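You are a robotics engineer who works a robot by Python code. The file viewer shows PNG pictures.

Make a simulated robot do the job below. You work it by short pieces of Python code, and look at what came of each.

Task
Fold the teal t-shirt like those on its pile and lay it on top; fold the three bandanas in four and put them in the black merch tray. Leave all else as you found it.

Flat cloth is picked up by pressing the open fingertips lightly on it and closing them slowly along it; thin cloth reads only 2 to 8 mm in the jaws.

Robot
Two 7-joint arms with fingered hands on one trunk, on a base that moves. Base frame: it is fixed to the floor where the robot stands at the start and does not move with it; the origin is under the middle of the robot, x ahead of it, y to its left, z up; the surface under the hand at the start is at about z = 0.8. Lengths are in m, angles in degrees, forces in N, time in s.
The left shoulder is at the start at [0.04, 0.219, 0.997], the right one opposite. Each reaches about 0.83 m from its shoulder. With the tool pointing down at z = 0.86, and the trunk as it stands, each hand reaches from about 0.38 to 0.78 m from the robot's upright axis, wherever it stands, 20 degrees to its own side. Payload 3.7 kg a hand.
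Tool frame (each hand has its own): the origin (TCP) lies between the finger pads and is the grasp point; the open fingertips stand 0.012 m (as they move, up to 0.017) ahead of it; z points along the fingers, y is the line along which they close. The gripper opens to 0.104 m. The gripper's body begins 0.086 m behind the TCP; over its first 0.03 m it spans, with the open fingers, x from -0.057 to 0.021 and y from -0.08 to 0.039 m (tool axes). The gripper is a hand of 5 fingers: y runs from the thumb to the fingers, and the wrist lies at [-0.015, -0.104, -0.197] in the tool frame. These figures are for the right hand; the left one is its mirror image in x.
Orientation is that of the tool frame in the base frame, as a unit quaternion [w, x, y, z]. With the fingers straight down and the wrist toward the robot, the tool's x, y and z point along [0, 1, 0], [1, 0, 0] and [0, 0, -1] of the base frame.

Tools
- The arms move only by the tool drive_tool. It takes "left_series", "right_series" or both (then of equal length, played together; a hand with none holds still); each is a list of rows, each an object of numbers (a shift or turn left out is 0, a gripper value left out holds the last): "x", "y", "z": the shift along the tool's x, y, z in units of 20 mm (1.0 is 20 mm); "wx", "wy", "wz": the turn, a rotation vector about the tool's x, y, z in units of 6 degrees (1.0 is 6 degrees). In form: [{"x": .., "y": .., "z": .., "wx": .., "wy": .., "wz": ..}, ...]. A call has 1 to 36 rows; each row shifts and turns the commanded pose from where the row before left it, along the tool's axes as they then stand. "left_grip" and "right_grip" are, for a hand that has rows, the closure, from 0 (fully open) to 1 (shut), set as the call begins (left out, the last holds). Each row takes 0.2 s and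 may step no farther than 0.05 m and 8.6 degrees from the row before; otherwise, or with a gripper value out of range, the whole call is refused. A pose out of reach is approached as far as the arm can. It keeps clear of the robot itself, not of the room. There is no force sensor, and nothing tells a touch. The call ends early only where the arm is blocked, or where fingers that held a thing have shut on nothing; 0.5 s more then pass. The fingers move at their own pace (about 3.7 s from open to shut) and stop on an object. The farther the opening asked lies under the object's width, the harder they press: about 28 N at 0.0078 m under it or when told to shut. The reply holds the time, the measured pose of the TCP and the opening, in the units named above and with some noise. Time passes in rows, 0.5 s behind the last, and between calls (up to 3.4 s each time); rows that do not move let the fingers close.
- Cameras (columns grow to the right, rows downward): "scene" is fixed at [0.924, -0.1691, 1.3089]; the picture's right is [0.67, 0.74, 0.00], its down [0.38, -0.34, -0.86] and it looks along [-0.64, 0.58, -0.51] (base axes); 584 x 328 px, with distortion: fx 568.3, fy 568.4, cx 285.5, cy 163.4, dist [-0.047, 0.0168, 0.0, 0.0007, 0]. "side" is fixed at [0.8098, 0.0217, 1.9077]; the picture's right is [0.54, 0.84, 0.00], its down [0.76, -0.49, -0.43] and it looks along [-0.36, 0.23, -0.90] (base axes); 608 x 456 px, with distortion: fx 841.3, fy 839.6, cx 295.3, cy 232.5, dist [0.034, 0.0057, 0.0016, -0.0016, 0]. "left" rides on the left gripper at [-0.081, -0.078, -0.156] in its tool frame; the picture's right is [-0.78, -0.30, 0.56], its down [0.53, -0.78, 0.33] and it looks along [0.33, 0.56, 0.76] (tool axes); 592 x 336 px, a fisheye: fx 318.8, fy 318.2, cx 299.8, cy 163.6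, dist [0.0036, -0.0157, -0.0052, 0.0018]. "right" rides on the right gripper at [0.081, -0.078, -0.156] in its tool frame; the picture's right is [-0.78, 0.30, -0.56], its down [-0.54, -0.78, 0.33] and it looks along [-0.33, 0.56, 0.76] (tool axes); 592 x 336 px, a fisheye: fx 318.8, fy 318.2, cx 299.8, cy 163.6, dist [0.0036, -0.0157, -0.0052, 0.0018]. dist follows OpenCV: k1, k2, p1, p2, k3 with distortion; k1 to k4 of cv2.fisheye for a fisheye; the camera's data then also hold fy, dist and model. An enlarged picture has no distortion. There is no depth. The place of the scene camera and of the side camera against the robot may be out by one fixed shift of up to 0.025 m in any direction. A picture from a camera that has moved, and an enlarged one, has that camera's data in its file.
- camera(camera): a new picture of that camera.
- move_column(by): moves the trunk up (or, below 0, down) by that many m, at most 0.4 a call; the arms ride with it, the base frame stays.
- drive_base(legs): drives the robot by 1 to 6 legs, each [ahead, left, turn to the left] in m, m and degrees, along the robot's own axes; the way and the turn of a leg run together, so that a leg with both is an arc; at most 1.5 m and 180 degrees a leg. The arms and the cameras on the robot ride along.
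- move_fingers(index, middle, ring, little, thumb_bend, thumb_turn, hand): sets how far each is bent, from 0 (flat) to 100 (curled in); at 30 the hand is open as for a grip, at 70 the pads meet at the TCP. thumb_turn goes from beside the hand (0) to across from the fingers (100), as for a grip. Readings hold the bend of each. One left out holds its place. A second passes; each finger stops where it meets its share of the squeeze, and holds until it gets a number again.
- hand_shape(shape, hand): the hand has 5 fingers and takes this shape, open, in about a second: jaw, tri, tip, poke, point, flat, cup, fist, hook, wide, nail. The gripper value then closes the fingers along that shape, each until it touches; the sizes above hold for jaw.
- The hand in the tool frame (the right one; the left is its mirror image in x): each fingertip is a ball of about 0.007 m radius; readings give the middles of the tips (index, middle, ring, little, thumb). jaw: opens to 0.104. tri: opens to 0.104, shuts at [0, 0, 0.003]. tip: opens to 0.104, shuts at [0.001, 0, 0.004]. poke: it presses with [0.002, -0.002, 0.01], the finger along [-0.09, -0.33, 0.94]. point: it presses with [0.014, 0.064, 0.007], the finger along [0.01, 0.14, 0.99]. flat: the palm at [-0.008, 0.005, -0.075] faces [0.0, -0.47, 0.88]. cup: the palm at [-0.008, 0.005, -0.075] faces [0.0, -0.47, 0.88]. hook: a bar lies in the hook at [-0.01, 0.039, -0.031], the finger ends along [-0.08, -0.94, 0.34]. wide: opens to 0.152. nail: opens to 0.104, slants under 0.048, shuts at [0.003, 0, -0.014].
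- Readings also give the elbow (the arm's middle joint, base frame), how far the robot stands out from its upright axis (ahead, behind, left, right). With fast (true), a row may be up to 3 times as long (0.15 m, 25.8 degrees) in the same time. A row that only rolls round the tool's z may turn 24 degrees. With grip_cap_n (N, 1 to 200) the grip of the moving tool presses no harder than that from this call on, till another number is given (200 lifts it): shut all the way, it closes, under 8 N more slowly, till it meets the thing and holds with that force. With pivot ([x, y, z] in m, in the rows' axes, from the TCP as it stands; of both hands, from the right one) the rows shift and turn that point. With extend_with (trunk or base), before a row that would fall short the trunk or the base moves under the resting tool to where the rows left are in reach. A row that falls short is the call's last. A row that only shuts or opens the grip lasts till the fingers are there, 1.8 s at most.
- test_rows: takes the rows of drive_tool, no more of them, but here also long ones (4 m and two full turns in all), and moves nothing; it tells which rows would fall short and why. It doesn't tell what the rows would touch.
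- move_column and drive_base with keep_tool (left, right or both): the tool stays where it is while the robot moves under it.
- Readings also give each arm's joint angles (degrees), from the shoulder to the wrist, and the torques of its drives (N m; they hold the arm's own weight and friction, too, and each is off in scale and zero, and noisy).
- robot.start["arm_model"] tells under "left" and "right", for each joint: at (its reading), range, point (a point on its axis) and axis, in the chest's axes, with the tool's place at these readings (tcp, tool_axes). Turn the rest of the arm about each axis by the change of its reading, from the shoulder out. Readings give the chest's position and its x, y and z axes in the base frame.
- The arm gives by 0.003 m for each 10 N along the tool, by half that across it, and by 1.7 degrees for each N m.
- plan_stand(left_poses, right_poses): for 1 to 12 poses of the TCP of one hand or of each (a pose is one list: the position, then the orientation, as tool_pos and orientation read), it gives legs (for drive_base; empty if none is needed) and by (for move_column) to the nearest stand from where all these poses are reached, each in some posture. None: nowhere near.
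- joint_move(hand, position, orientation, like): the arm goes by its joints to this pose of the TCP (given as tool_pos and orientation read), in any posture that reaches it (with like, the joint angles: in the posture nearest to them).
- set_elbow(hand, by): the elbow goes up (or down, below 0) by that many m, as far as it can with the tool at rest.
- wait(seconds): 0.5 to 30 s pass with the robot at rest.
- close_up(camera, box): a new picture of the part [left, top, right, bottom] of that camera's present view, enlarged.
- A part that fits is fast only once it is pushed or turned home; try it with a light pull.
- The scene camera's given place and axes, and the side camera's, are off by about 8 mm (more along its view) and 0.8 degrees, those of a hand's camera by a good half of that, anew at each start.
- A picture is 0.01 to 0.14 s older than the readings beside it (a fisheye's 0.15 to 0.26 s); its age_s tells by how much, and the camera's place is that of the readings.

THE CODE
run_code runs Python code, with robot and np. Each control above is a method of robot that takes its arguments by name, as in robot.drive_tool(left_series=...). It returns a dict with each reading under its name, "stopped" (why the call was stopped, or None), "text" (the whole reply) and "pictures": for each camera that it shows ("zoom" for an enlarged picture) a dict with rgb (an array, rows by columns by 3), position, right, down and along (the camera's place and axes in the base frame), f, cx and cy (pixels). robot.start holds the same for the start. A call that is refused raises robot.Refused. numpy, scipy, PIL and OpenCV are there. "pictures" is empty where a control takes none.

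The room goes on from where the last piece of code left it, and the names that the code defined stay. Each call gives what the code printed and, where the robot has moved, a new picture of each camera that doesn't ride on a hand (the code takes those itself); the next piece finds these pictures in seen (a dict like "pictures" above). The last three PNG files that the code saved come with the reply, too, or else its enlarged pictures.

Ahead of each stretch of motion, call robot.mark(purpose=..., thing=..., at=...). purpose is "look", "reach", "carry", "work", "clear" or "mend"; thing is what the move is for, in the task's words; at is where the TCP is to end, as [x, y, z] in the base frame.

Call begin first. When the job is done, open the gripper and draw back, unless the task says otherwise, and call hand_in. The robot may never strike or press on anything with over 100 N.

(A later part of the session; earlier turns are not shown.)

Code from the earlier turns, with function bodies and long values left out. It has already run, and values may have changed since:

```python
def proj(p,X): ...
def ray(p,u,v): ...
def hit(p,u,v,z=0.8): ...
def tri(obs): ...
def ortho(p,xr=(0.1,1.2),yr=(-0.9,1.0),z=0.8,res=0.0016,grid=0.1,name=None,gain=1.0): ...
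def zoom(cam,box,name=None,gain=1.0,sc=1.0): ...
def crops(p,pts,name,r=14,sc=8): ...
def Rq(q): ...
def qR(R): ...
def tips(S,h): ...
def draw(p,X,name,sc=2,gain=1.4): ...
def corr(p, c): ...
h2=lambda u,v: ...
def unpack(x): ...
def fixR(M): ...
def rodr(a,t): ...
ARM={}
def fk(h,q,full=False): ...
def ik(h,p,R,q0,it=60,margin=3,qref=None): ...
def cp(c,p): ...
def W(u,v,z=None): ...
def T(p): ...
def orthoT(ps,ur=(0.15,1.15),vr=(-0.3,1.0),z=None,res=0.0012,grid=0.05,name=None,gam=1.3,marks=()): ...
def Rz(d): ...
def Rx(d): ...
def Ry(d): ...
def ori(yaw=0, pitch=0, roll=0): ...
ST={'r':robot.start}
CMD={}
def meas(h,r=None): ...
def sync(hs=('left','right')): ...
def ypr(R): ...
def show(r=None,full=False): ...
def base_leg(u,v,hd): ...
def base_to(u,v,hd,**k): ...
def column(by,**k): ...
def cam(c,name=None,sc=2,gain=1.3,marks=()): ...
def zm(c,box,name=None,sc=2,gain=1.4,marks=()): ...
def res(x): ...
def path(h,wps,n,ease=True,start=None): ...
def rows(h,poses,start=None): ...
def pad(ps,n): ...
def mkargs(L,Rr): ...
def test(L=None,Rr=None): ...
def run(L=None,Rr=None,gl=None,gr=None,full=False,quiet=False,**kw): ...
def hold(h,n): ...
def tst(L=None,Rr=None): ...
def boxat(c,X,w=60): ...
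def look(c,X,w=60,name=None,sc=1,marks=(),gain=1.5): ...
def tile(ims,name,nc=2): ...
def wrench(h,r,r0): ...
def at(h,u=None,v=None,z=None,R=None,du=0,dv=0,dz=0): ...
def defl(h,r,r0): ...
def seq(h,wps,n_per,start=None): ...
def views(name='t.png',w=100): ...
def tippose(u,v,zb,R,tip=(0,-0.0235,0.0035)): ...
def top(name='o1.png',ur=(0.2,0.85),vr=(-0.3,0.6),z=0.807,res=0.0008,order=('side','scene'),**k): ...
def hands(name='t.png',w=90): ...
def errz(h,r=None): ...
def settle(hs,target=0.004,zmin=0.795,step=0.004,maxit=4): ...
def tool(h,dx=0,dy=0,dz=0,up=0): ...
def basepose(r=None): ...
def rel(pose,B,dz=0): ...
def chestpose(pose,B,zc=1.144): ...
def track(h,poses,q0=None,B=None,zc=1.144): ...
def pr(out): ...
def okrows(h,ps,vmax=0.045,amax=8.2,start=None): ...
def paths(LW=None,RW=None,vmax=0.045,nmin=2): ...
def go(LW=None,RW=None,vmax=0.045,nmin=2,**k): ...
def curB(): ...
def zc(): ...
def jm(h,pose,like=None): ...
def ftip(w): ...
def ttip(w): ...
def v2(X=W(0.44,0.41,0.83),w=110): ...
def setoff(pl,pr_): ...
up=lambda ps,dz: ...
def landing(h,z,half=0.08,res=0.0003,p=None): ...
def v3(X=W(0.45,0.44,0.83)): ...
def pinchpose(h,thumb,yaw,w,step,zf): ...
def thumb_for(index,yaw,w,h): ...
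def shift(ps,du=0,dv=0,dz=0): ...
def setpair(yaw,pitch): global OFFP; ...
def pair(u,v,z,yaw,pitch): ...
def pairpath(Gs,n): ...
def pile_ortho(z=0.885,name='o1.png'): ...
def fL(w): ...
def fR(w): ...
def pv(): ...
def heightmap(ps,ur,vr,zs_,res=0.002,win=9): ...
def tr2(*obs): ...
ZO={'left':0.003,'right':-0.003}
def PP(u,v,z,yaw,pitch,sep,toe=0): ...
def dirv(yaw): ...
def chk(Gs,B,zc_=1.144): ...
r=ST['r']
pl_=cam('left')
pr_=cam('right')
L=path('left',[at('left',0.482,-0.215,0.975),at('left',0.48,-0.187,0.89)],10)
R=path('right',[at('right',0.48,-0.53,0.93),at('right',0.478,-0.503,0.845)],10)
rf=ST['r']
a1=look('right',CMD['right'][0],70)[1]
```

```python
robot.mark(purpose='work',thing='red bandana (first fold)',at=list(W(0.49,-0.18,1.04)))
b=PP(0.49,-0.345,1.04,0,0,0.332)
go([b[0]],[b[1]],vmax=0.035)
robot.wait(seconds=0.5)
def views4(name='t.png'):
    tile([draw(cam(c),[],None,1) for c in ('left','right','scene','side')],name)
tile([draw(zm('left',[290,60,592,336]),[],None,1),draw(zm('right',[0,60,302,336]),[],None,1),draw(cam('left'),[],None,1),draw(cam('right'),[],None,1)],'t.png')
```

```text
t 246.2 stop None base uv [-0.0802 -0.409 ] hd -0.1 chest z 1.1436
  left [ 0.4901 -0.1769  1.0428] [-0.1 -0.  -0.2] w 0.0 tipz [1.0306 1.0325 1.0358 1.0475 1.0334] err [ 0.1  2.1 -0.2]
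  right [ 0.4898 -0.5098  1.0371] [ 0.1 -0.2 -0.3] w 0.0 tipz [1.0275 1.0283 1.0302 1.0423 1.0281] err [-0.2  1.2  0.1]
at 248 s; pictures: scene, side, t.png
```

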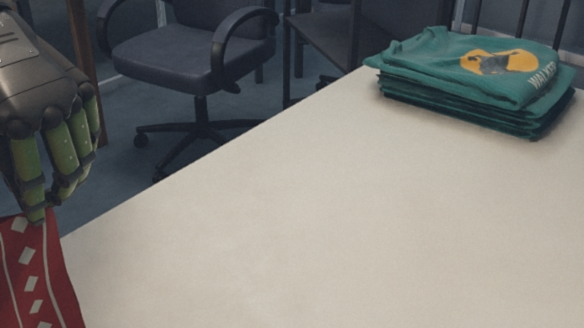

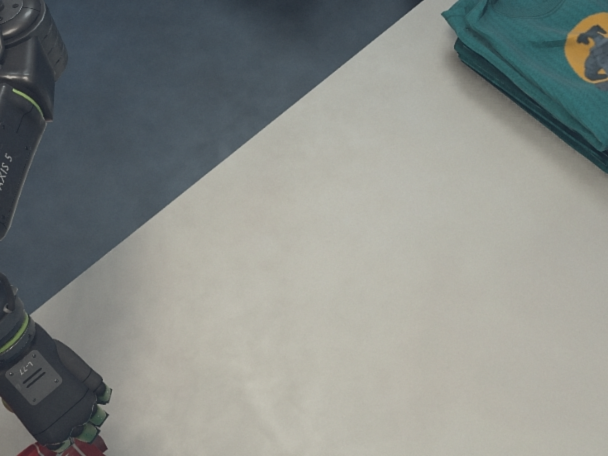

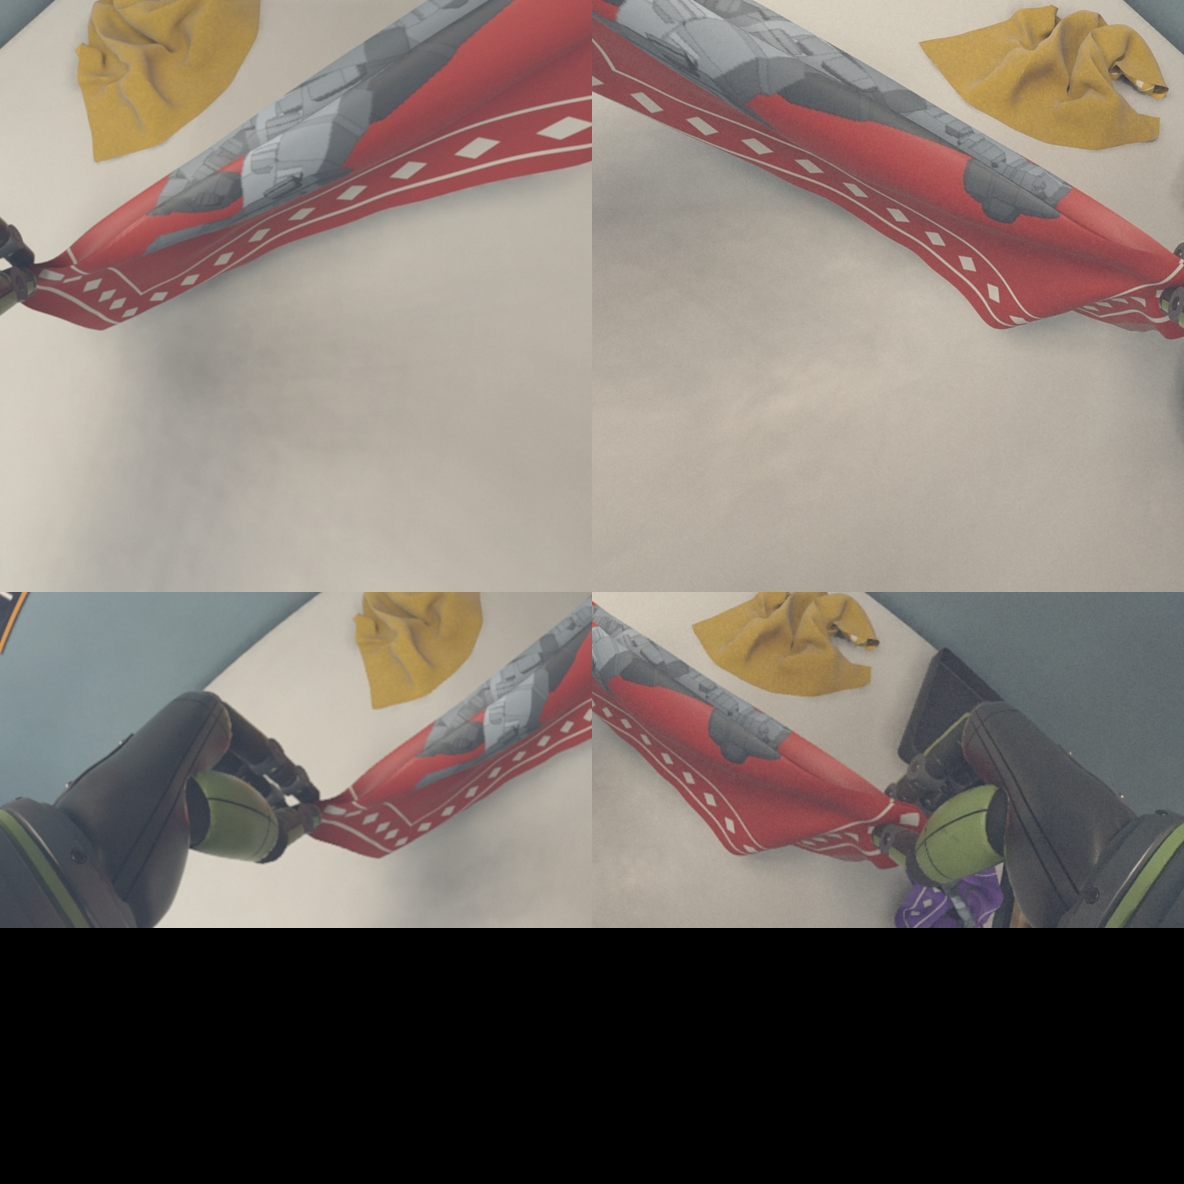

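```python
pl_=cam('left'); pr_=cam('right')
def hitu(p,a,b,u):
    o,d=ray(p,a,b); o=T(o); d=T(d); return o+d*(u-o[0])/d[0]
for p,pp_ in ((pl_,[(350,192),(420,145),(500,90),(585,25)]),(pr_,[(290,205),(200,143),(100,80),(10,18)])):
    print([np.round(hitu(p,a,b,0.495),3)[1:] for a,b in pp_])
QN={h:np.array(ST['r'][h+'_joint angles']) for h in ('left','right')}
def marg(Gs,B,zc_=1.144):
    m=99; ps=[PP(*g) for g in Gs]
    for i,h in enumerate(('left','right')):
        for p in ps:
            pp_,R_=chestpose(p[i],B,zc_); q,ep,er=ik(h,pp_,R_,QN[h],it=25,margin=1)
            mm=np.minimum(q-ARM[h]['rng'][:,0],ARM[h]['rng'][:,1]-q).min()
            m=min(m,mm if ep<0.002 and er<1 else -1000*ep-er)
            if m<0: return m
    return m
import time as _t; t0=_t.time()
C=np.array([0.47,-0.2]); d=dirv(-45); S=C+0.11*d; E=C-0.085*d
G1=[(*S,1.01,-45,15,0.345),(*E,0.83,-45,25,0.345)]; G2=[(*C,0.813,45,0,0.145,14),(*C,1.03,45,0,0.145,14)]
for nm,G,sg in (('lay',G1,-1),('pick',G2,1)):
    out=[]
    for ub in (-0.1,-0.04,0.02):
        for dv in (0.0,0.1,0.2,0.3):
            for hd in (0,15,30):
                B=(ub,round(C[1]-sg*dv,2),sg*hd); out.append((round(float(marg(G,B))),B))
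    print(nm,[(m,tuple(float(x) for x in B)) for m,B in sorted(out,reverse=True)[:16]],_t.time()-t0)
```

```text
[array([-0.206,  1.028]), array([-0.257,  1.031]), array([-0.316,  1.031]), array([-0.401,  1.032])]
[array([-0.496,  1.043]), array([-0.435,  1.047]), array([-0.369,  1.042]), array([-0.282,  1.035])]
lay [(19, (-0.04, 0.1, -30.0)), (11, (0.02, 0.1, -30.0)), (8, (-0.1, 0.0, -30.0)), (6, (-0.1, 0.1, -30.0)), (2, (0.02, 0.1, -15.0)), (2, (-0.04, 0.0, -30.0)), (-4, (0.02, 0.0, -30.0)), (-6, (0.02, -0.1, 0.0)), (-9, (0.02, 0.0, -15.0)), (-10, (0.02, -0.1, -30.0)), (-10, (-0.04, 0.1, -15.0)), (-12, (-0.1, -0.1, -30.0)), (-21, (-0.04, 0.0, -15.0)), (-23, (-0.1, 0.0, -15.0)), (-25, (0.02, 0.0, 0.0)), (-25, (-0.04, 0.0, 0.0))] 0.3835947513580322
pick [(38, (-0.1, -0.5, 30.0)), (35, (-0.04, -0.5, 30.0)), (32, (0.02, -0.5, 30.0)), (29, (-0.04, -0.4, 30.0)), (29, (-0.1, -0.4, 30.0)), (27, (-0.1, -0.4, 15.0)), (26, (0.02, -0.4, 30.0)), (25, (0.02, -0.5, 15.0)), (24, (-0.04, -0.3, 30.0)), (23, (-0.04, -0.4, 15.0)), (23, (-0.1, -0.3, 15.0)), (22, (0.02, -0.3, 30.0)), (22, (-0.04, -0.5, 15.0)), (20, (0.02, -0.4, 15.0)), (20, (-0.1, -0.2, 15.0)), (19, (-0.04, -0.3, 15.0))] 0.7396488189697266
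at 248 s; pictures: none, as the robot has not moved
```

```python
def best_stands(G,us,vs,hds,n=8,zc_=1.144):
    out=[(round(float(marg(G,(ub,vb,hd),zc_))),round(float(ub),2),round(float(vb),2),hd) for ub in us for vb in vs for hd in hds if np.hypot(ub-0.276,vb+0.854)>0.32 or ub<-0.04]
    return sorted(out,reverse=True)[:n]
for ly in (0,-15,-25):
    C=np.array([0.45,-0.2]); d=dirv(ly); S=C+0.11*d; E=C-0.085*d
    G1=[(*S,1.01,ly,15,0.34),(*E,0.83,ly,25,0.34)]; G2=[(*C,0.813,ly+90,0,0.145,14),(*C,1.03,ly+90,0,0.145,14)]
    print(ly,'lay',best_stands(G1,(-0.15,-0.08),(-0.41,-0.3,-0.2,-0.1,0),(0,-10,-20)), 'here',marg(G1,curB()))
    print(ly,'pick',best_stands(G2,(-0.08,-0.02,0.04,0.09),(-0.35,-0.45,-0.55,-0.6),(20,30,40,50),12))
```

```text
0 lay [(27, -0.15, -0.1, 0), (27, -0.15, -0.3, 0), (26, -0.15, -0.2, 0), (24, -0.15, -0.1, -10), (23, -0.15, 0.0, 0), (22, -0.15, 0.0, -10), (20, -0.15, -0.3, -10), (19, -0.15, -0.2, -10)] here 16.450157150606373
0 pick [(19, -0.02, -0.6, 50), (17, 0.04, -0.6, 50), (17, -0.02, -0.55, 50), (14, 0.04, -0.55, 50), (13, 0.09, -0.55, 50), (13, 0.04, -0.6, 40), (13, -0.02, -0.55, 40), (11, 0.04, -0.45, 50), (11, 0.04, -0.55, 40), (10, 0.09, -0.55, 40), (9, 0.09, -0.45, 50), (9, -0.02, -0.45, 40)]
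-15 lay [(29, -0.15, 0.0, -20), (28, -0.15, 0.0, -10), (26, -0.15, -0.1, -10), (24, -0.15, -0.2, -10), (24, -0.15, -0.2, -20), (23, -0.15, -0.1, -20), (19, -0.15, -0.1, 0), (19, -0.15, -0.2, 0)] here -19.909473625183747
-15 pick [(26, 0.04, -0.6, 50), (26, -0.02, -0.6, 50), (24, -0.02, -0.6, 40), (24, -0.08, -0.55, 40), (23, -0.02, -0.55, 50), (22, 0.04, -0.55, 50), (22, 0.04, -0.6, 40), (21, 0.09, -0.55, 50), (21, -0.02, -0.55, 40), (19, 0.04, -0.55, 40), (18, 0.04, -0.45, 50), (17, 0.09, -0.55, 40)]
-25 lay [(31, -0.15, 0.0, -20), (25, -0.15, -0.1, -20), (20, -0.15, 0.0, -10), (19, -0.15, -0.1, -10), (18, -0.08, 0.0, -20), (17, -0.08, -0.1, -20), (14, -0.15, -0.2, -20), (11, -0.08, 0.0, -10)] here -71.47151235769604
-25 pick [(32, 0.04, -0.6, 50), (30, -0.02, -0.6, 40), (30, -0.08, -0.55, 40), (29, -0.02, -0.6, 50), (28, 0.04, -0.55, 50), (28, 0.04, -0.6, 40), (27, 0.09, -0.55, 50), (27, -0.02, -0.55, 50), (27, -0.02, -0.55, 40), (27, -0.08, -0.6, 40), (24, 0.04, -0.55, 40), (24, 0.04, -0.6, 30)]
at 248 s; pictures: none, as the robot has not moved
```

```python
def laywps(E,yaw,sep,hang,zs=0.80,toe=0,pit=(15,25),hend=0.026,drag=0.0):
    """E: (u,v) where the fold edge's middle ends; hang: length below the TCP for (left,right). Gives waypoints for both hands"""
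    d=dirv(yaw); out=[[],[]]
    for i in (0,1):
        Lh=hang[i]; xe=0.2-Lh+0.006   # TCP ends this far beyond the fold edge
        X=Lh+0.022-hend+drag
        for x,hh,p in ((-0.03,Lh+0.03,pit[0]),(0.0,Lh-0.003,pit[0]),(0.045+drag,Lh-0.023,pit[0]),((X+0.045+drag)/2,(Lh-0.023+hend)/2,(pit[0]+pit[1])/2),(X,hend,pit[1])):
            c=np.array(E)+d*(xe+X-x); out[i].append(PP(c[0],c[1],zs+hh,yaw,p,sep,toe)[i])
    return out
E=(0.345,-0.225); yaw=-8
Lw,Rw=laywps(E,yaw,0.337,(0.193,0.17))
for w in (Lw,Rw): print([np.round(T(p[0]),3).tolist() for p in w])
L=seq('left',Lw,[6,2,2,4,5]); R=seq('right',Rw,[6,2,2,4,5]); print(okrows('left',L),okrows('right',R)); tst(L,R)
C=np.array(E)+0.1*dirv(yaw); G2=[(*C,0.813,yaw+90,0,0.145,14),(*C,1.03,yaw+90,0,0.145,14)]
print(best_stands(G2,(-0.08,-0.02,0.04),(-0.5,-0.55,-0.6,-0.65),(30,40,50),12))
```

```text
[[0.598, -0.09, 1.026], [0.568, -0.086, 0.993], [0.524, -0.08, 0.973], [0.453, -0.07, 0.901], [0.381, -0.06, 0.829]]
[[0.551, -0.424, 0.997], [0.522, -0.42, 0.964], [0.477, -0.414, 0.944], [0.417, -0.405, 0.884], [0.357, -0.397, 0.823]]
True True
['every row is in reach']
[(24, -0.02, -0.65, 50), (21, -0.02, -0.6, 50), (20, -0.02, -0.65, 40), (19, 0.04, -0.6, 50), (18, -0.02, -0.55, 50), (18, -0.02, -0.6, 40), (18, -0.08, -0.55, 40), (16, 0.04, -0.55, 50), (16, -0.08, -0.5, 40), (15, 0.04, -0.6, 40), (15, -0.02, -0.55, 40), (14, 0.04, -0.5, 50)]
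at 248 s; pictures: scene, side
```

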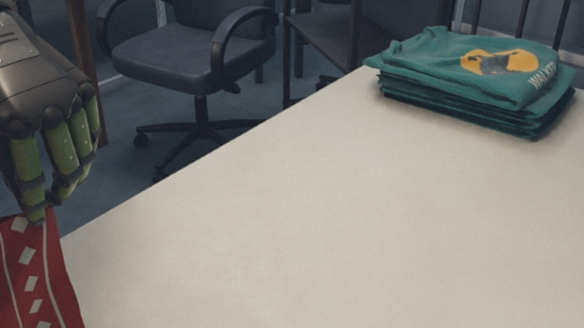

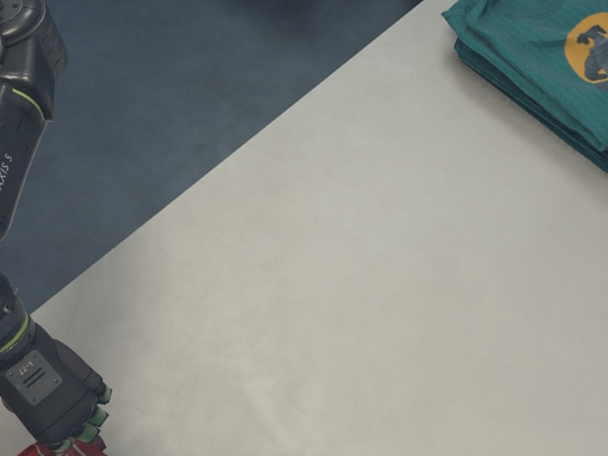

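```python
robot.mark(purpose='work',thing='red bandana (lay the first fold)',at=list(Lw[-1][0]))
L=seq('left',Lw,[7,3,3,5,6]); R=seq('right',Rw,[7,3,3,5,6])
run(L,R)
pl_=cam('left'); pr_=cam('right')
tile([draw(pl_,[],None,1),draw(pr_,[],None,1)],'t.png')
orthoT([cam('side'),pr_,pl_],(0.2,0.75),(-0.55,0.1),z=0.804,res=0.0008,name='o1.png');
```

```text
t 253.2 stop None base uv [-0.0802 -0.409 ] hd -0.1 chest z 1.1438
  left [ 0.3812 -0.058   0.8273] [-7.9 25.1 -0.1] w 0.0 tipz [0.8188 0.8178 0.8197 0.8319 0.816 ] err [-0.1  1.9 -1.7]
  right [ 0.3562 -0.3955  0.8222] [-8.1 24.6 -0.2] w 0.0 tipz [0.8124 0.812  0.8153 0.827  0.8078] err [-1.   1.3 -0.8]
at 253 s; pictures: scene, side, t.png, o1.png
```

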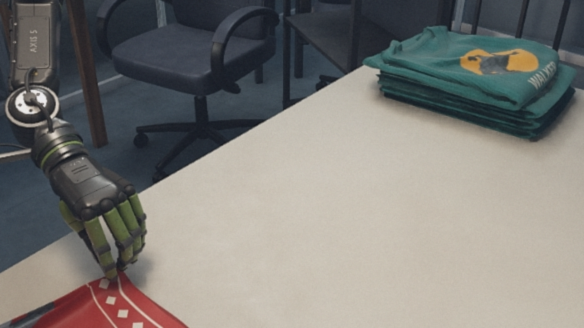

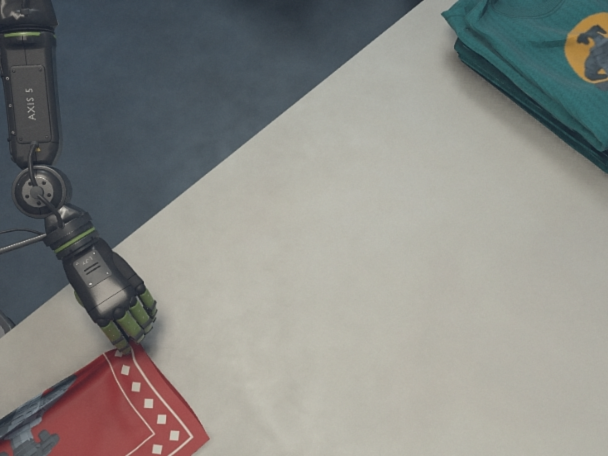

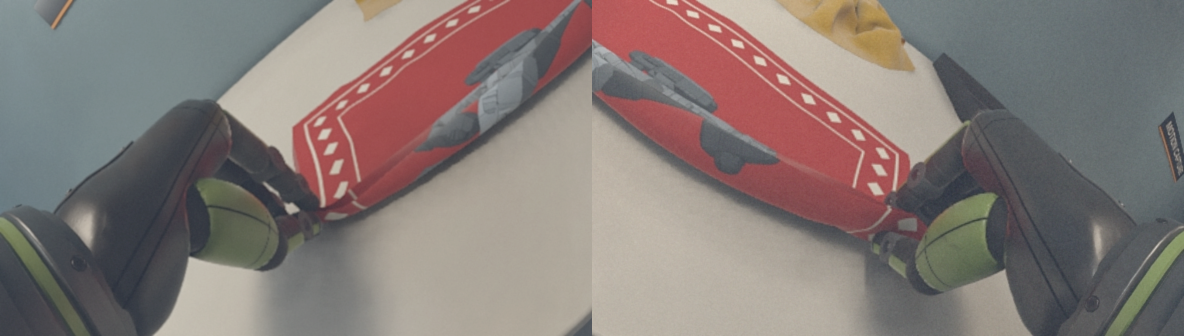

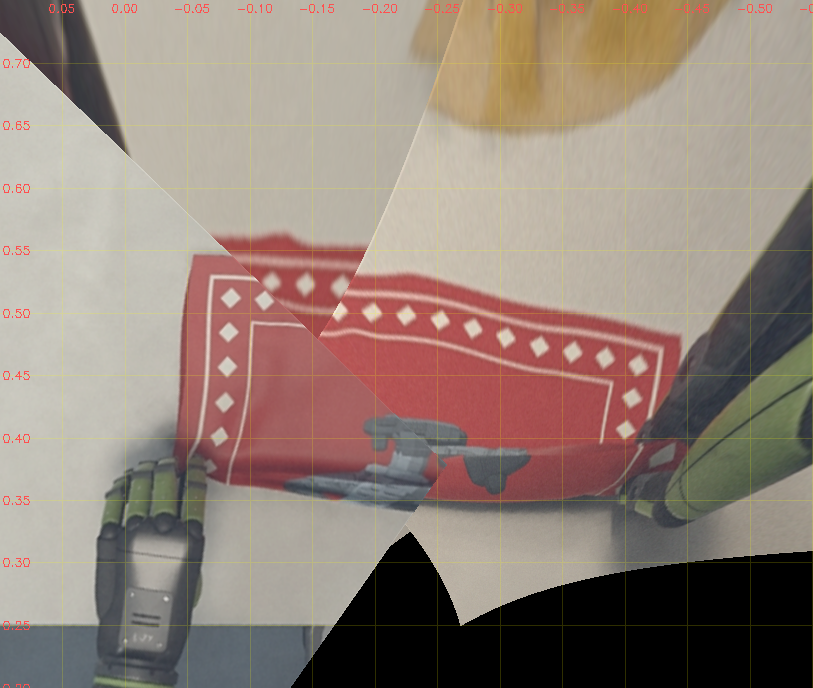

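```python
def release(yaw,w=0.035,back=0.05,rise=0.02,hs=('left','right'),n=(5,4)):
    d=dirv(yaw); o={}
    for h in hs:
        p,R=CMD[h]; o[h]=seq(h,[(p+W(*(-d*w/2),0.002),R),(p+W(*(-d*back),rise),R)],list(n))
    return o
robot.mark(purpose='clear',thing='red bandana',at=list(W(0.33,-0.07,0.98)))
o=release(-8); run(o['left'],o['right'],gl=0.62,gr=0.62,quiet=True)
go([at('left',u=0.32,z=0.89),at('left',0.36,-0.09,1.0,ori(0,0))],[at('right',u=0.30,z=0.885),at('right',0.36,-0.42,1.0,ori(15,0))],gl=0.42,gr=0.42)
pl_=cam('left'); pr_=cam('right')
tile([draw(pl_,[],None,1),draw(pr_,[],None,1)],'t.png')
tile([orthoT([p],(0.25,0.65),(-0.5,0.05),z=0.804,res=0.0007) for p in (pl_,pr_)],'o1.png');
```

```text
["right hand would fall short: row 4, 5, 6, 7 (row 4: the arm would meet the robot's body; short by 0.01 m and 2.0 degrees; another posture of the arm reaches the last pose; with extend_with the robot looks for a place from which the rows are in reach)"]
Traceback (most recent call last):
  File "code113", line 8, in <module>
    go([at('left',u=0.32,z=0.89),at('left',0.36,-0.09,1.0,ori(0,0))],[at('right',u=0.30,z=0.885),at('right',0.36,-0.42,1.0,ori(15,0))],gl=0.42,gr=0.42)
    ~~^^^^^^^^^^^^^^^^^^^^^^^^^^^^^^^^^^^^^^^^^^^^^^^^^^^^^^^^^^^^^^^^^^^^^^^^^^^^^^^^^^^^^^^^^^^^^^^^^^^^^^^^^^^^^^^^^^^^^^^^^^^^^^^^^^^^^^^^^^^^^^^^^
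  File "code46", line 11, in go
    print([l for l in t['text'].split('\n') if 'fingertips' not in l]); raise RuntimeError('not in reach')
                                                                        ^^^^^^^^^^^^^^^^^^^^^^^^^^^^^^^^^^
RuntimeError: not in reach
at 256 s; pictures: scene, side
```

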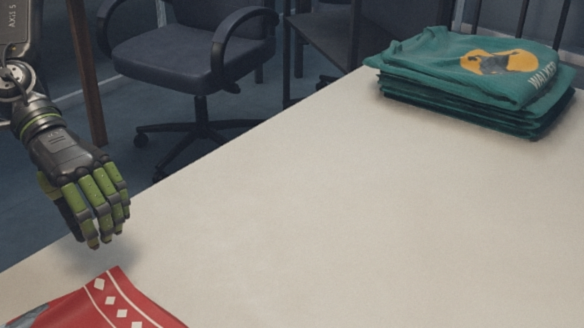

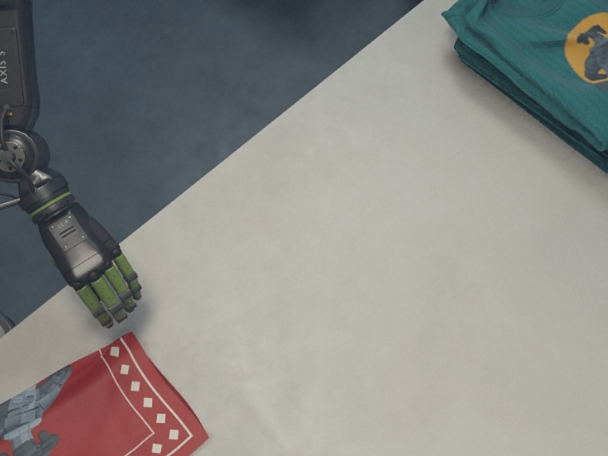

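```python
show()
go([at('left',0.35,-0.06,0.89,ori(-5,15)),at('left',0.40,-0.09,1.0,ori(10,0))],[at('right',0.335,-0.40,0.885,ori(0,15)),at('right',0.42,-0.42,1.0,ori(20,0))],gl=0.42,gr=0.42)
pl_=cam('left'); pr_=cam('right')
tile([draw(pl_,[],None,1),draw(pr_,[],None,1)],'t.png')
tile([orthoT([p],(0.25,0.65),(-0.5,0.05),z=0.804,res=0.0007) for p in (pl_,pr_)],'o1.png');
```

```text
t 256.0 stop None base uv [-0.0802 -0.409 ] hd -0.1 chest z 1.1431
  left [ 0.3308 -0.0511  0.8475] [-7.9 25.1 -0.1] w 0.0396 tipz [0.8486 0.8481 0.8517 0.864  0.826 ] err [-1.   1.9 -1.5]
  right [ 0.3074 -0.3893  0.8422] [-7.9 24.9 -0.4] w 0.0409 tipz [0.8427 0.8436 0.8472 0.8585 0.8204] err [-0.3  0.6 -0.8]
t 257.8 stop None base uv [-0.0802 -0.409 ] hd -0.1 chest z 1.1437
  left [ 0.3995 -0.0875  0.9989] [10.1  0.  -0.3] w 0.0582 tipz [0.9884 0.988  0.9914 1.0036 0.9886] err [-0.5  2.5 -1.1]
  right [ 0.42   -0.4185  0.9995] [20.1 -0.2 -0.3] w 0.0582 tipz [0.9896 0.9879 0.9923 1.0043 0.9894] err [-0.   1.5 -0.5]
at 258 s; pictures: scene, side, t.png, o1.png
```

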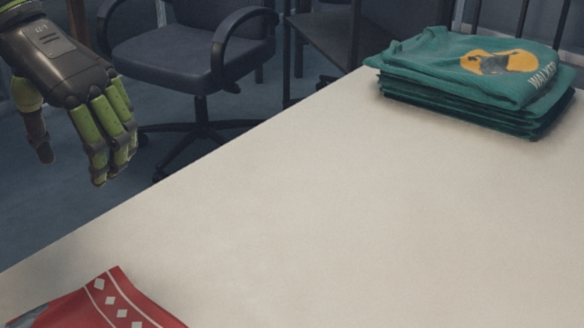

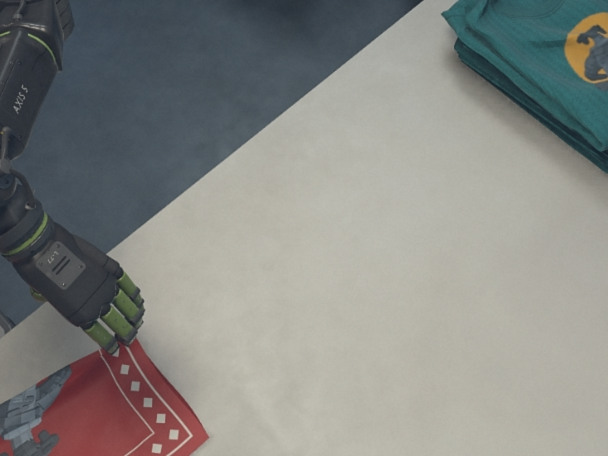

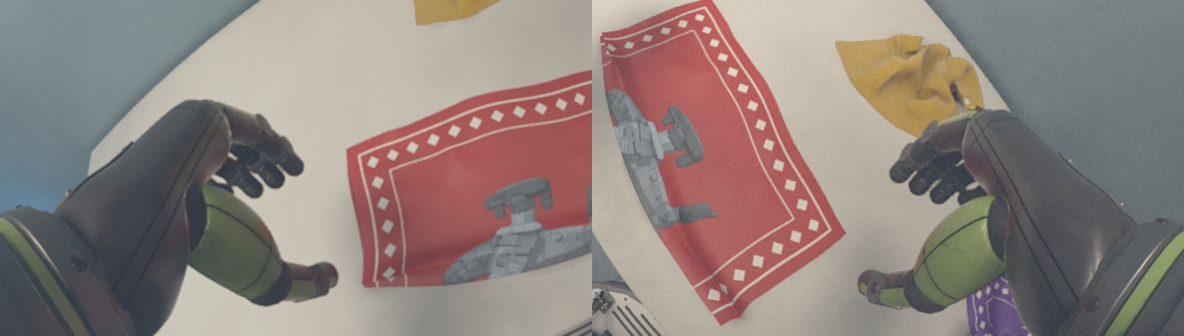

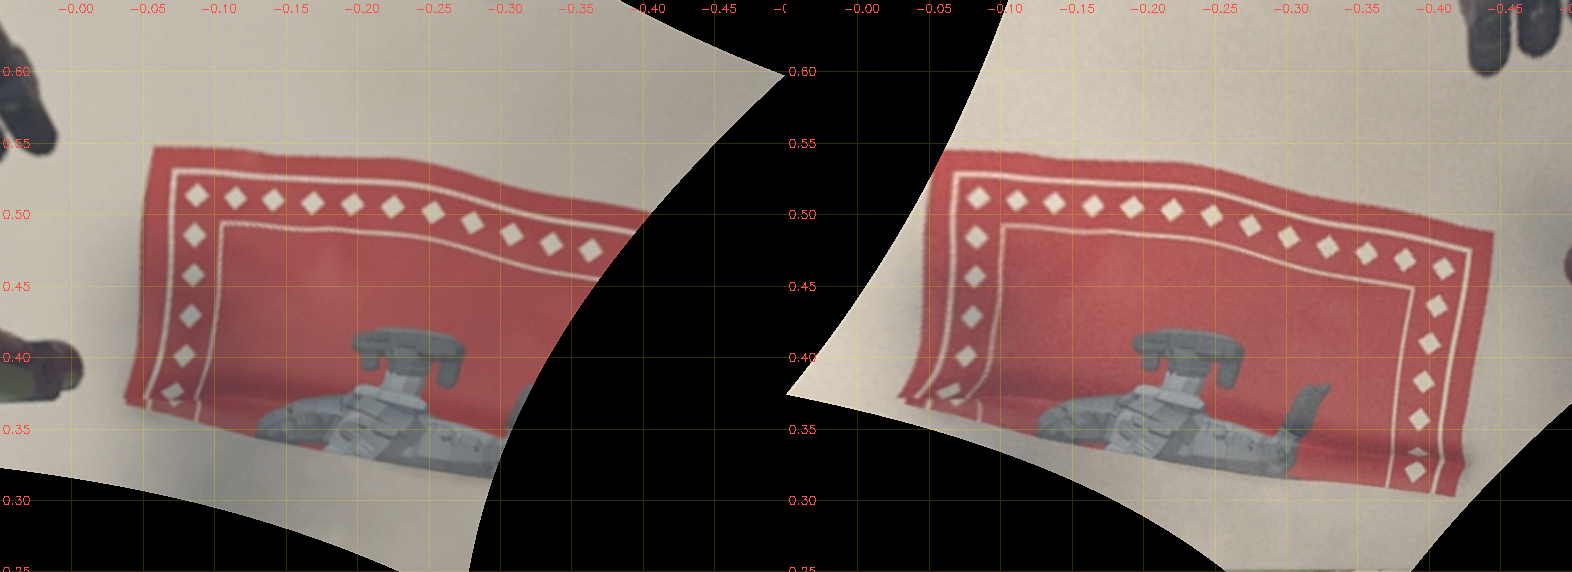

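```python
tile([look('left',W(0.50,-0.10),70)[1],look('right',W(0.48,-0.27),70)[1],look('right',W(0.40,-0.41),80)[1],look('side',W(0.46,-0.07),70)[1]],'t.png')
look('scene',W(0.42,-0.06),80,'a.png');
```

```text
at 258 s; pictures: t.png, a.png
```

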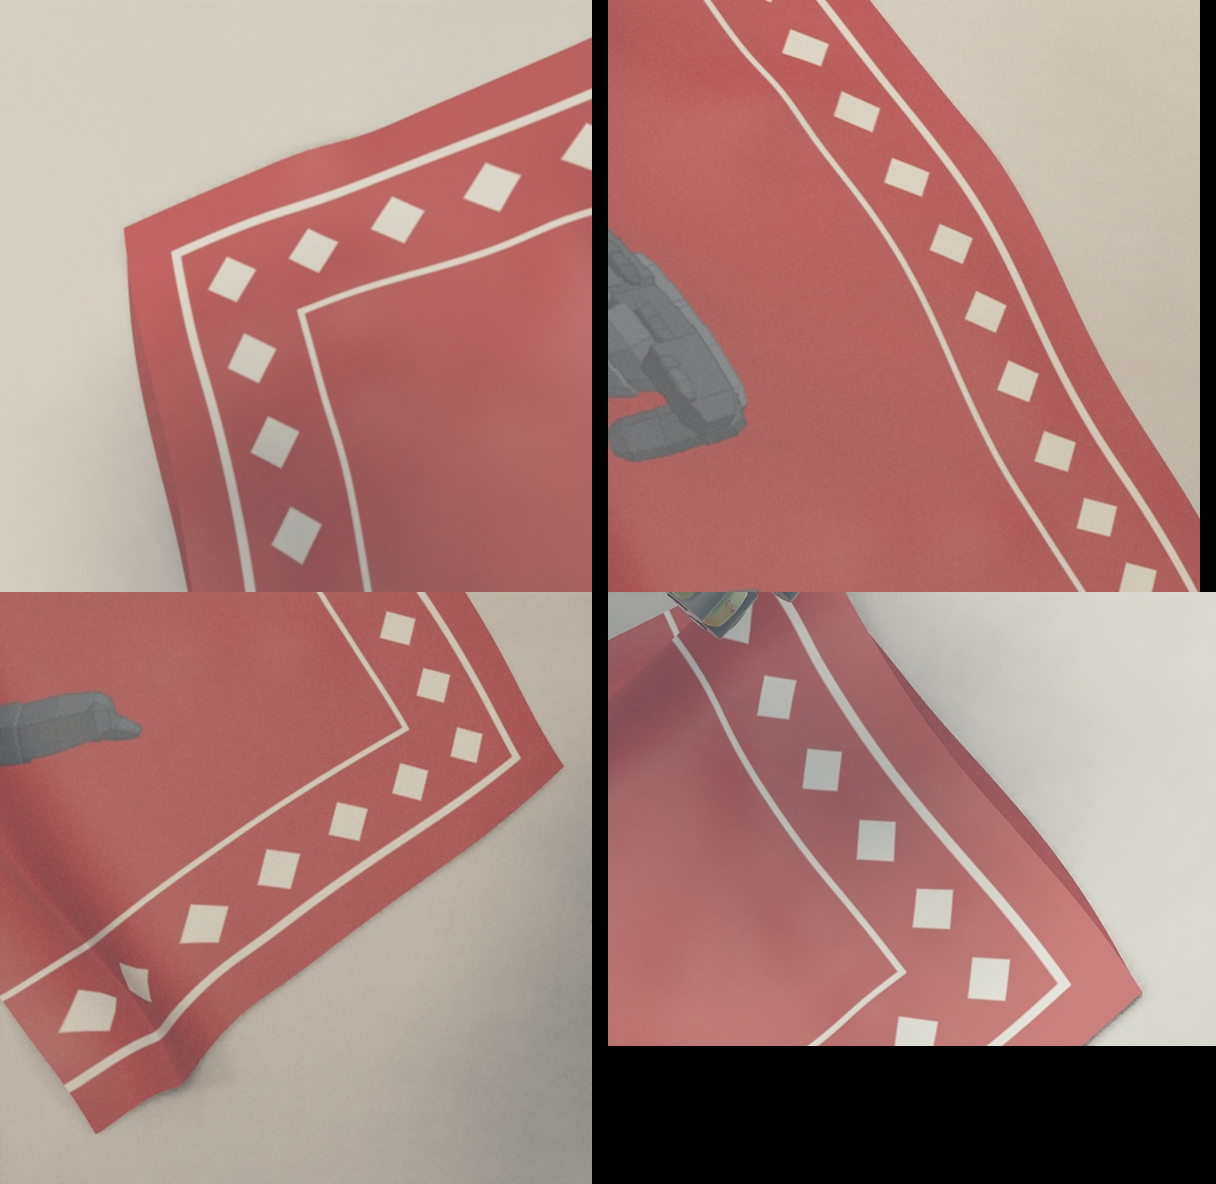

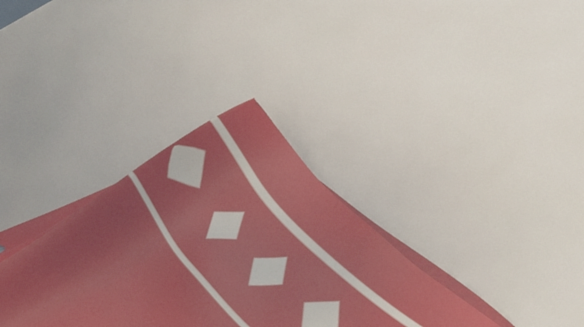

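```python
def PP(u,v,z,yaw,pitch,sep,toe=0,roll=0):
    l=np.array([-np.sin(np.radians(yaw)),np.cos(np.radians(yaw))]); out=[]
    for h,s in (('left',1),('right',-1)):
        c=np.array([u,v])+s*sep/2*l; out.append((W(c[0],c[1],z+ZO[h]),ori(yaw,pitch)@Ry(-s*roll)@Rz(s*toe)))
    return out
pp_=PP(0.5,0,0.9,0,0,0.15,8,4)
print([np.round(T(p+R@np.array([x,-0.078,-0.156])),3) for (p,R),x in zip(pp_,(-0.081,0.081))])
robot.mark(purpose='reach',thing='red bandana (second fold)',at=list(W(0.355,-0.231,0.86)))
base_to(-0.02,-0.62,45)
for toe,roll,sep in ((0,0,0.15),(5,3,0.15),(8,4,0.15),(8,4,0.138),(10,5,0.138),(12,5,0.135)):
    a=PP(0.43,-0.241,0.92,82.5,0,sep+0.04,toe,roll); b=PP(0.43,-0.241,0.83,82.5,0,sep,toe,roll)
    L,R=paths([a[0],b[0]],[a[1],b[1]]); print(toe,roll,sep); tst(L,R)
```

```text
[array([0.411, 0.017, 1.063]), array([ 0.411, -0.017,  1.057])]
t 260.8 stop None base uv [-0.0216 -0.6114] hd 44.4 chest z 1.1437
  left [ 0.0932 -0.0468  0.9986] [54.8  0.1 -0.3] w 0.0582 tipz [0.9881 0.9877 0.9911 1.0033 0.9882] err [0. 0. 0.]
  right [ 0.3414 -0.2684  0.9987] [64.6 -0.2 -0.3] w 0.0582 tipz [0.9888 0.9871 0.9915 1.0036 0.9885] err [0. 0. 0.]
0 0 0.15
['every row is in reach']
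5 3 0.15
['every row is in reach']
8 4 0.15
['every row is in reach']
8 4 0.138
['every row is in reach']
10 5 0.138
['every row is in reach']
12 5 0.135
['every row is in reach']
at 261 s; pictures: scene, side
```

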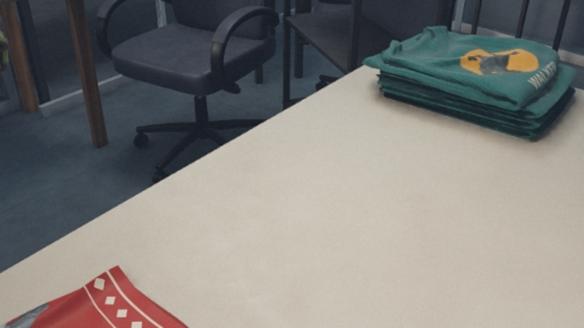

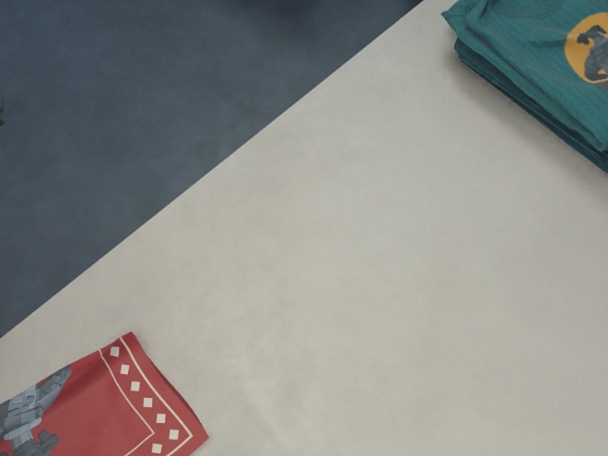

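```python
S0=robot.start; p0,R_=meas('right',S0); cpos=p0+R_@np.array([0.081,-0.078,-0.156])
ims=[]
for c in ('side','scene'):
    p=cp(c,S0['pictures'][c]); X=[cpos]+[cpos+R_@np.array(d)*0.02 for d in ((1,0,0),(0,1,0),(0,0,1))]
    im=draw(p,X,None,6); u_,v_,_=proj(p,cpos); a,b=int(u_*6),int(v_*6); ims.append(im[max(0,b-250):b+250,max(0,a-250):a+250])
tile(ims,'t.png')
```

```text
at 261 s; pictures: t.png
```

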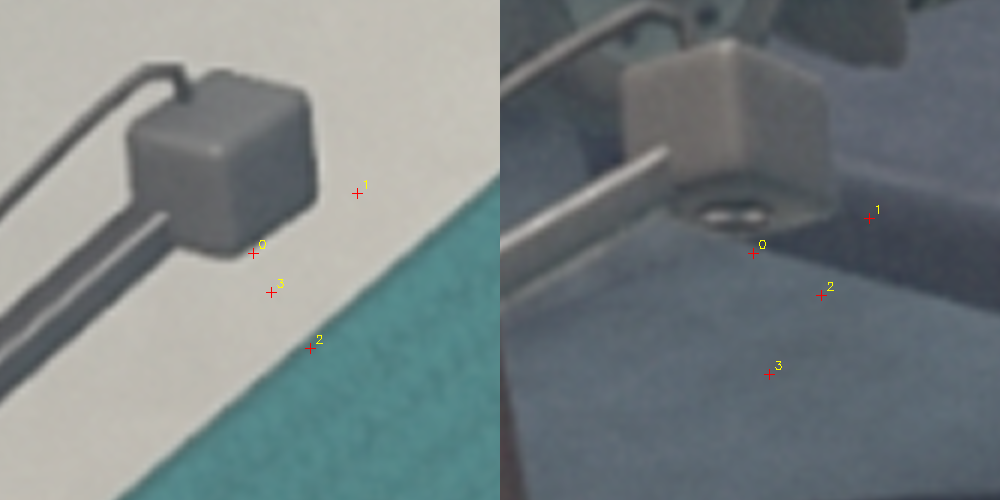

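```python
r=robot.hand_shape(shape='tip',hand='right'); ST['r']=r; print(r['right_width'],r['right_fingertips'],r['right_bend'])
cam('right','a.png');
```

```text
0.104 [[0.0003, 0.0591, 0.002], [-0.0094, -0.0034, -0.0437], [-0.0251, -0.0079, -0.0512], [-0.0367, -0.0101, -0.0573], [0.0008, -0.0598, 0.0021]] [30.0, 90.0, 92.0, 93.0, 30.0, 97.0]
at 262 s; pictures: scene, side, a.png
```

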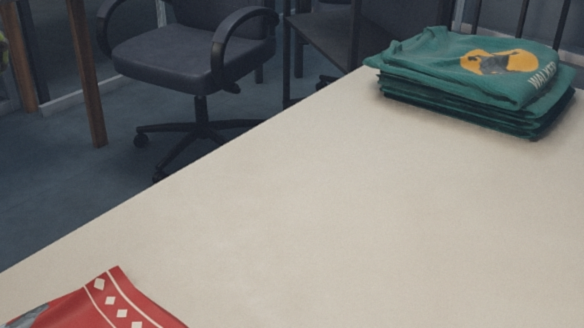

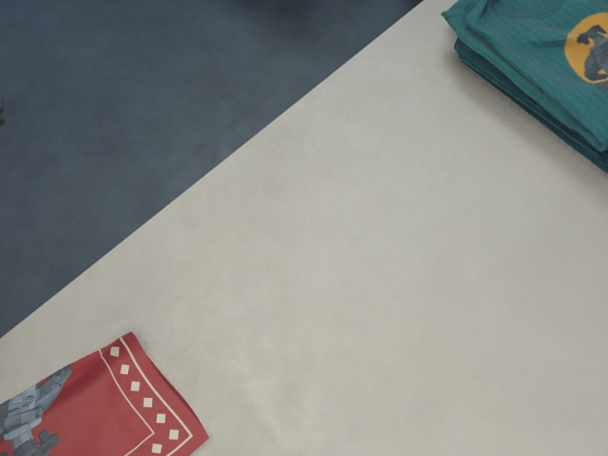

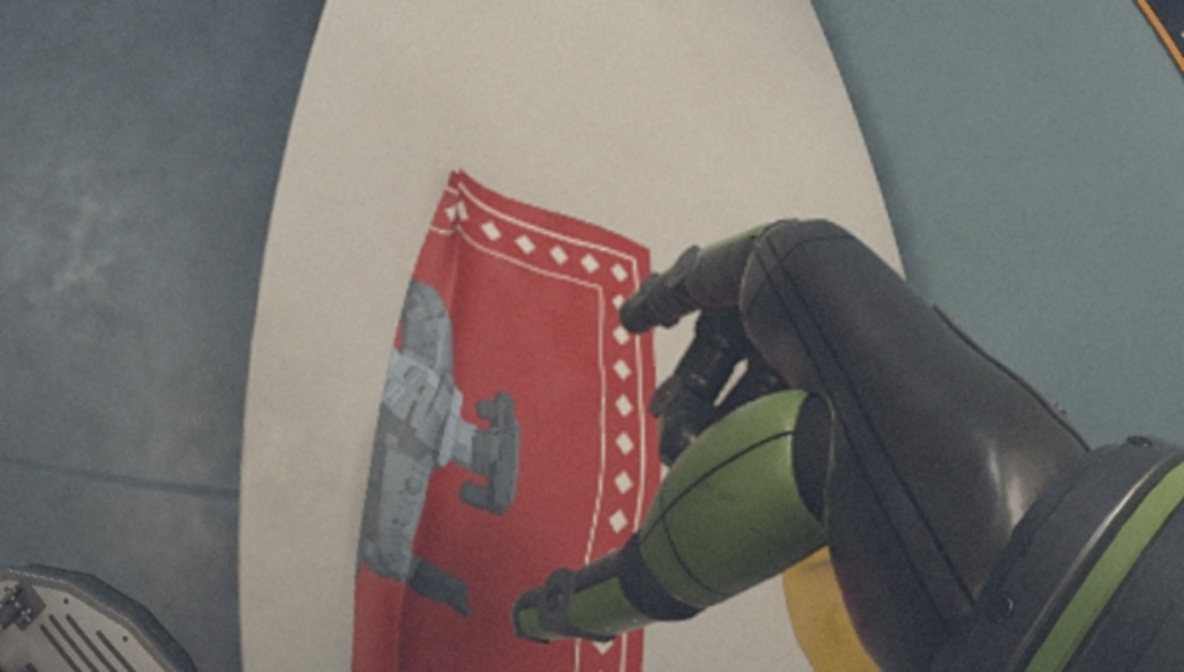

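```python
r=robot.hand_shape(shape='tip',hand='left'); ST['r']=r
robot.mark(purpose='reach',thing='red bandana (second fold)',at=list(W(0.365,-0.233,0.85)))
a=PP(0.425,-0.24,0.92,82.5,0,0.19,0,12); b=PP(0.433,-0.2415,0.845,82.5,0,0.14,0,15)
go([a[0],b[0]],[a[1],b[1]],gl=0.42,gr=0.42)
def land(h,z=0.804,half=0.1,res=0.00035):
    p=look(h,CMD[h][0]-[0,0,0.03],150)[0]; c=T(meas(h)[0]); tp=T(tips(ST['r'],h))
    return orthoT(p,(c[0]-half,c[0]+half),(c[1]-half,c[1]+half),z=z,res=res,grid=0.02,marks=[tp[i] for i in ((0,4) if ST['r'][h+'_shape']=='tip' else (0,1,2,4))],gam=1.6)
tile([land('left'),land('right'),draw(cam('left'),[],None,1),draw(cam('right'),[],None,1)],'t.png')
```

```text
t 266.5 stop None base uv [-0.0215 -0.6115] hd 44.4 chest z 1.1436
  left [ 0.3637 -0.2334  0.8479] [ 82.4   0.1 -15. ] w 0.0591 tipz [0.8375 0.8832 0.8876 0.8908 0.8375] err [ 0.1 -1.  -0.1]
  right [ 0.5019 -0.2511  0.8427] [82.5 -0.  14.7] w 0.0614 tipz [0.8321 0.8799 0.8827 0.8868 0.8334] err [-0.5 -0.4  0.7]
at 267 s; pictures: scene, side, t.png
```

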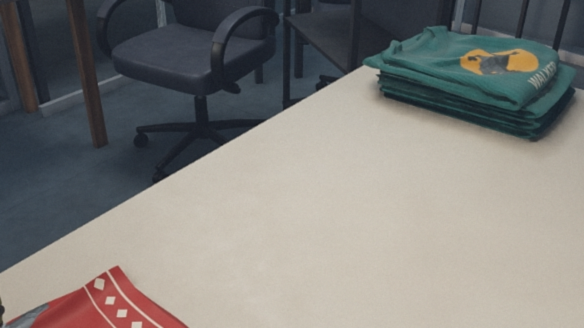

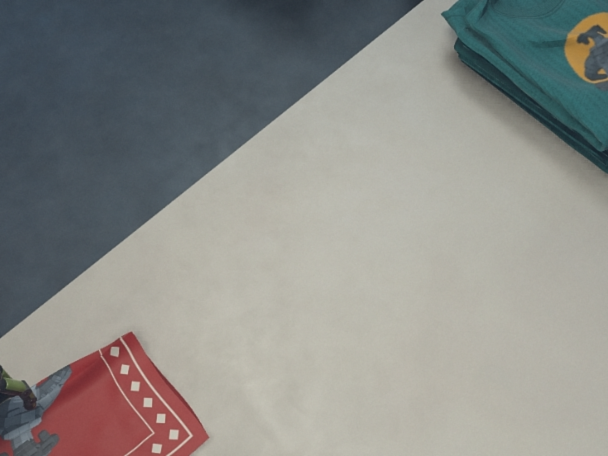

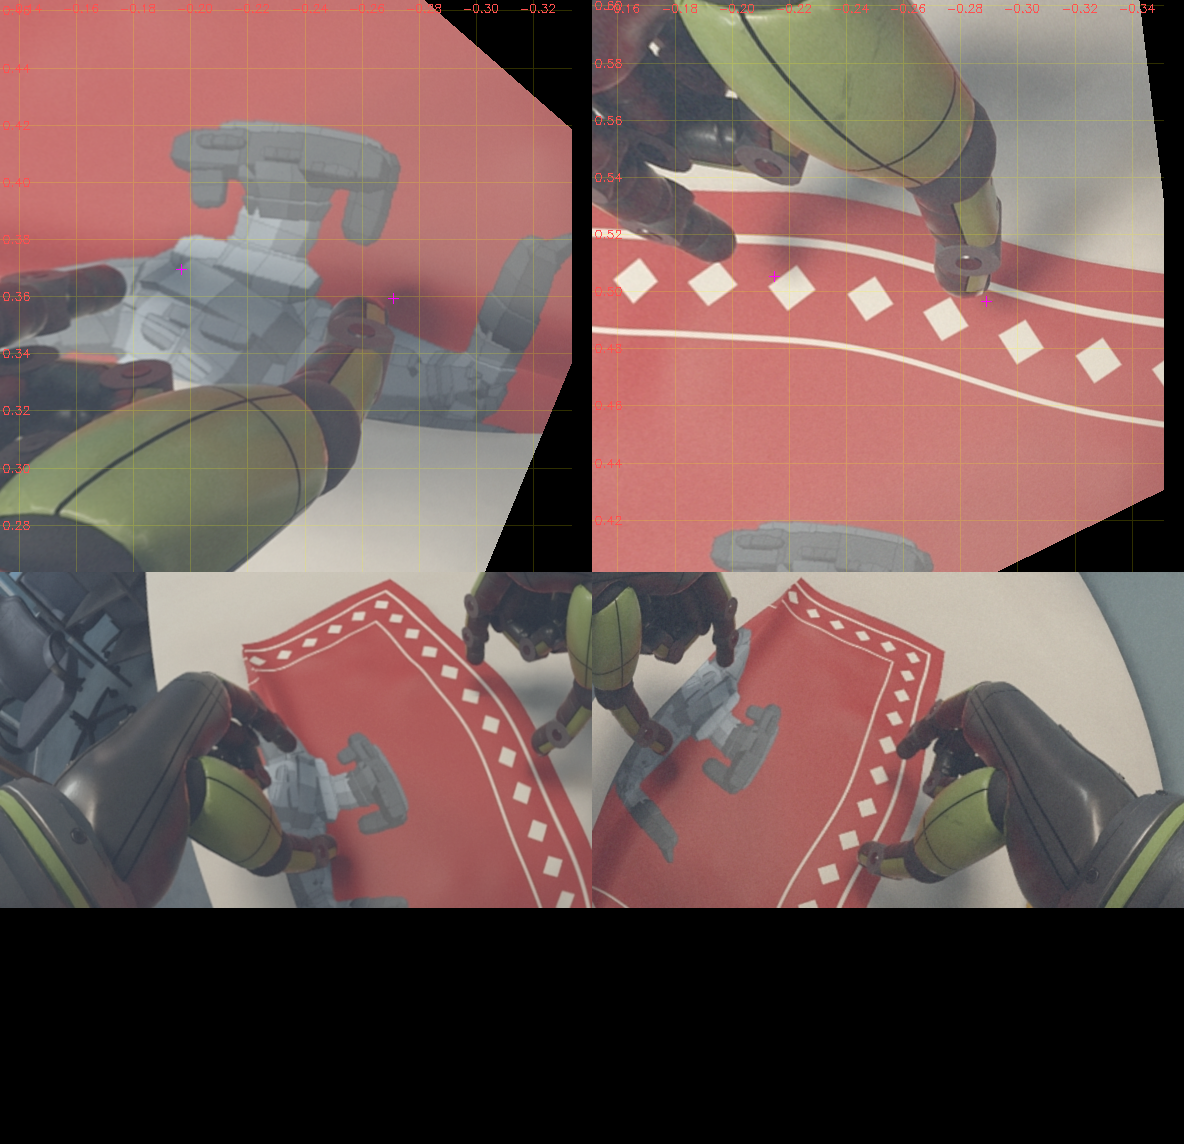

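```python
rf=ST['r']
robot.mark(purpose='work',thing='red bandana (second fold)',at=list(W(0.362,-0.231,0.815)))
run(path('left',[at('left',0.362,-0.231,0.83),at('left',0.362,-0.231,0.8145)],4),path('right',[at('right',0.494,-0.248,0.824),at('right',0.494,-0.248,0.808)],4),quiet=True)
settle(['left','right'],target=0.003)
for h in ('left','right'): print(h,wrench(h,ST['r'],rf),defl(h,ST['r'],rf),CMD[h][0][2])
run(hold('left',10),hold('right',10),gl=1,gr=1); print(ST['r']['left_fingertips'],ST['r']['right_fingertips'])
tile([look('left',CMD['left'][0],80)[1],look('right',CMD['right'][0],80)[1],look('right',CMD['left'][0],70)[1],look('left',CMD['right'][0],70)[1]],'t.png')
```

```text
t 267.8 stop None base uv [-0.0215 -0.6115] hd 44.4 chest z 1.1436
  left [ 0.362  -0.2316  0.8173] [ 82.5  -0.1 -15.2] w 0.0593 tipz [0.8068 0.8526 0.8569 0.86   0.8071] err [-0.  -0.6  2.8]
  right [ 0.4928 -0.248   0.8113] [82.5  0.1 14.7] w 0.0614 tipz [0.8008 0.8485 0.8513 0.8554 0.8019] err [-1.2  0.   3.3]
left [-0.5  1.   5.8] [0. 0. 0. 0. 0.] 0.8145000000000002
right [ 0.4 -0.6  2.6] [0. 0. 0. 0. 0.] 0.8080000000000003
t 272.6 stop None base uv [-0.0215 -0.6115] hd 44.4 chest z 1.1432
  left [ 0.363  -0.2321  0.8192] [ 82.5  -0.  -15.4] w 0.0 tipz [0.8118 0.8673 0.868  0.8709 0.8107] err [ 1.  -1.1  4.7]
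  right [ 0.4931 -0.2481  0.8124] [82.4  0.2 14.7] w 0.0 tipz [0.8027 0.8603 0.862  0.8647 0.8026] err [-0.9 -0.1  4.4]
[[-0.0031, -0.0062, 0.0013], [0.0089, -0.0028, -0.0596], [0.0247, -0.0043, -0.0647], [0.0371, -0.0048, -0.0711], [-0.0012, -0.0205, 0.0019]] [[0.0021, 0.0024, 0.0034], [-0.0088, -0.0023, -0.0591], [-0.0246, -0.0042, -0.065], [-0.0361, -0.006, -0.0708], [0.0013, -0.013, 0.0032]]
at 273 s; pictures: scene, side, t.png
```

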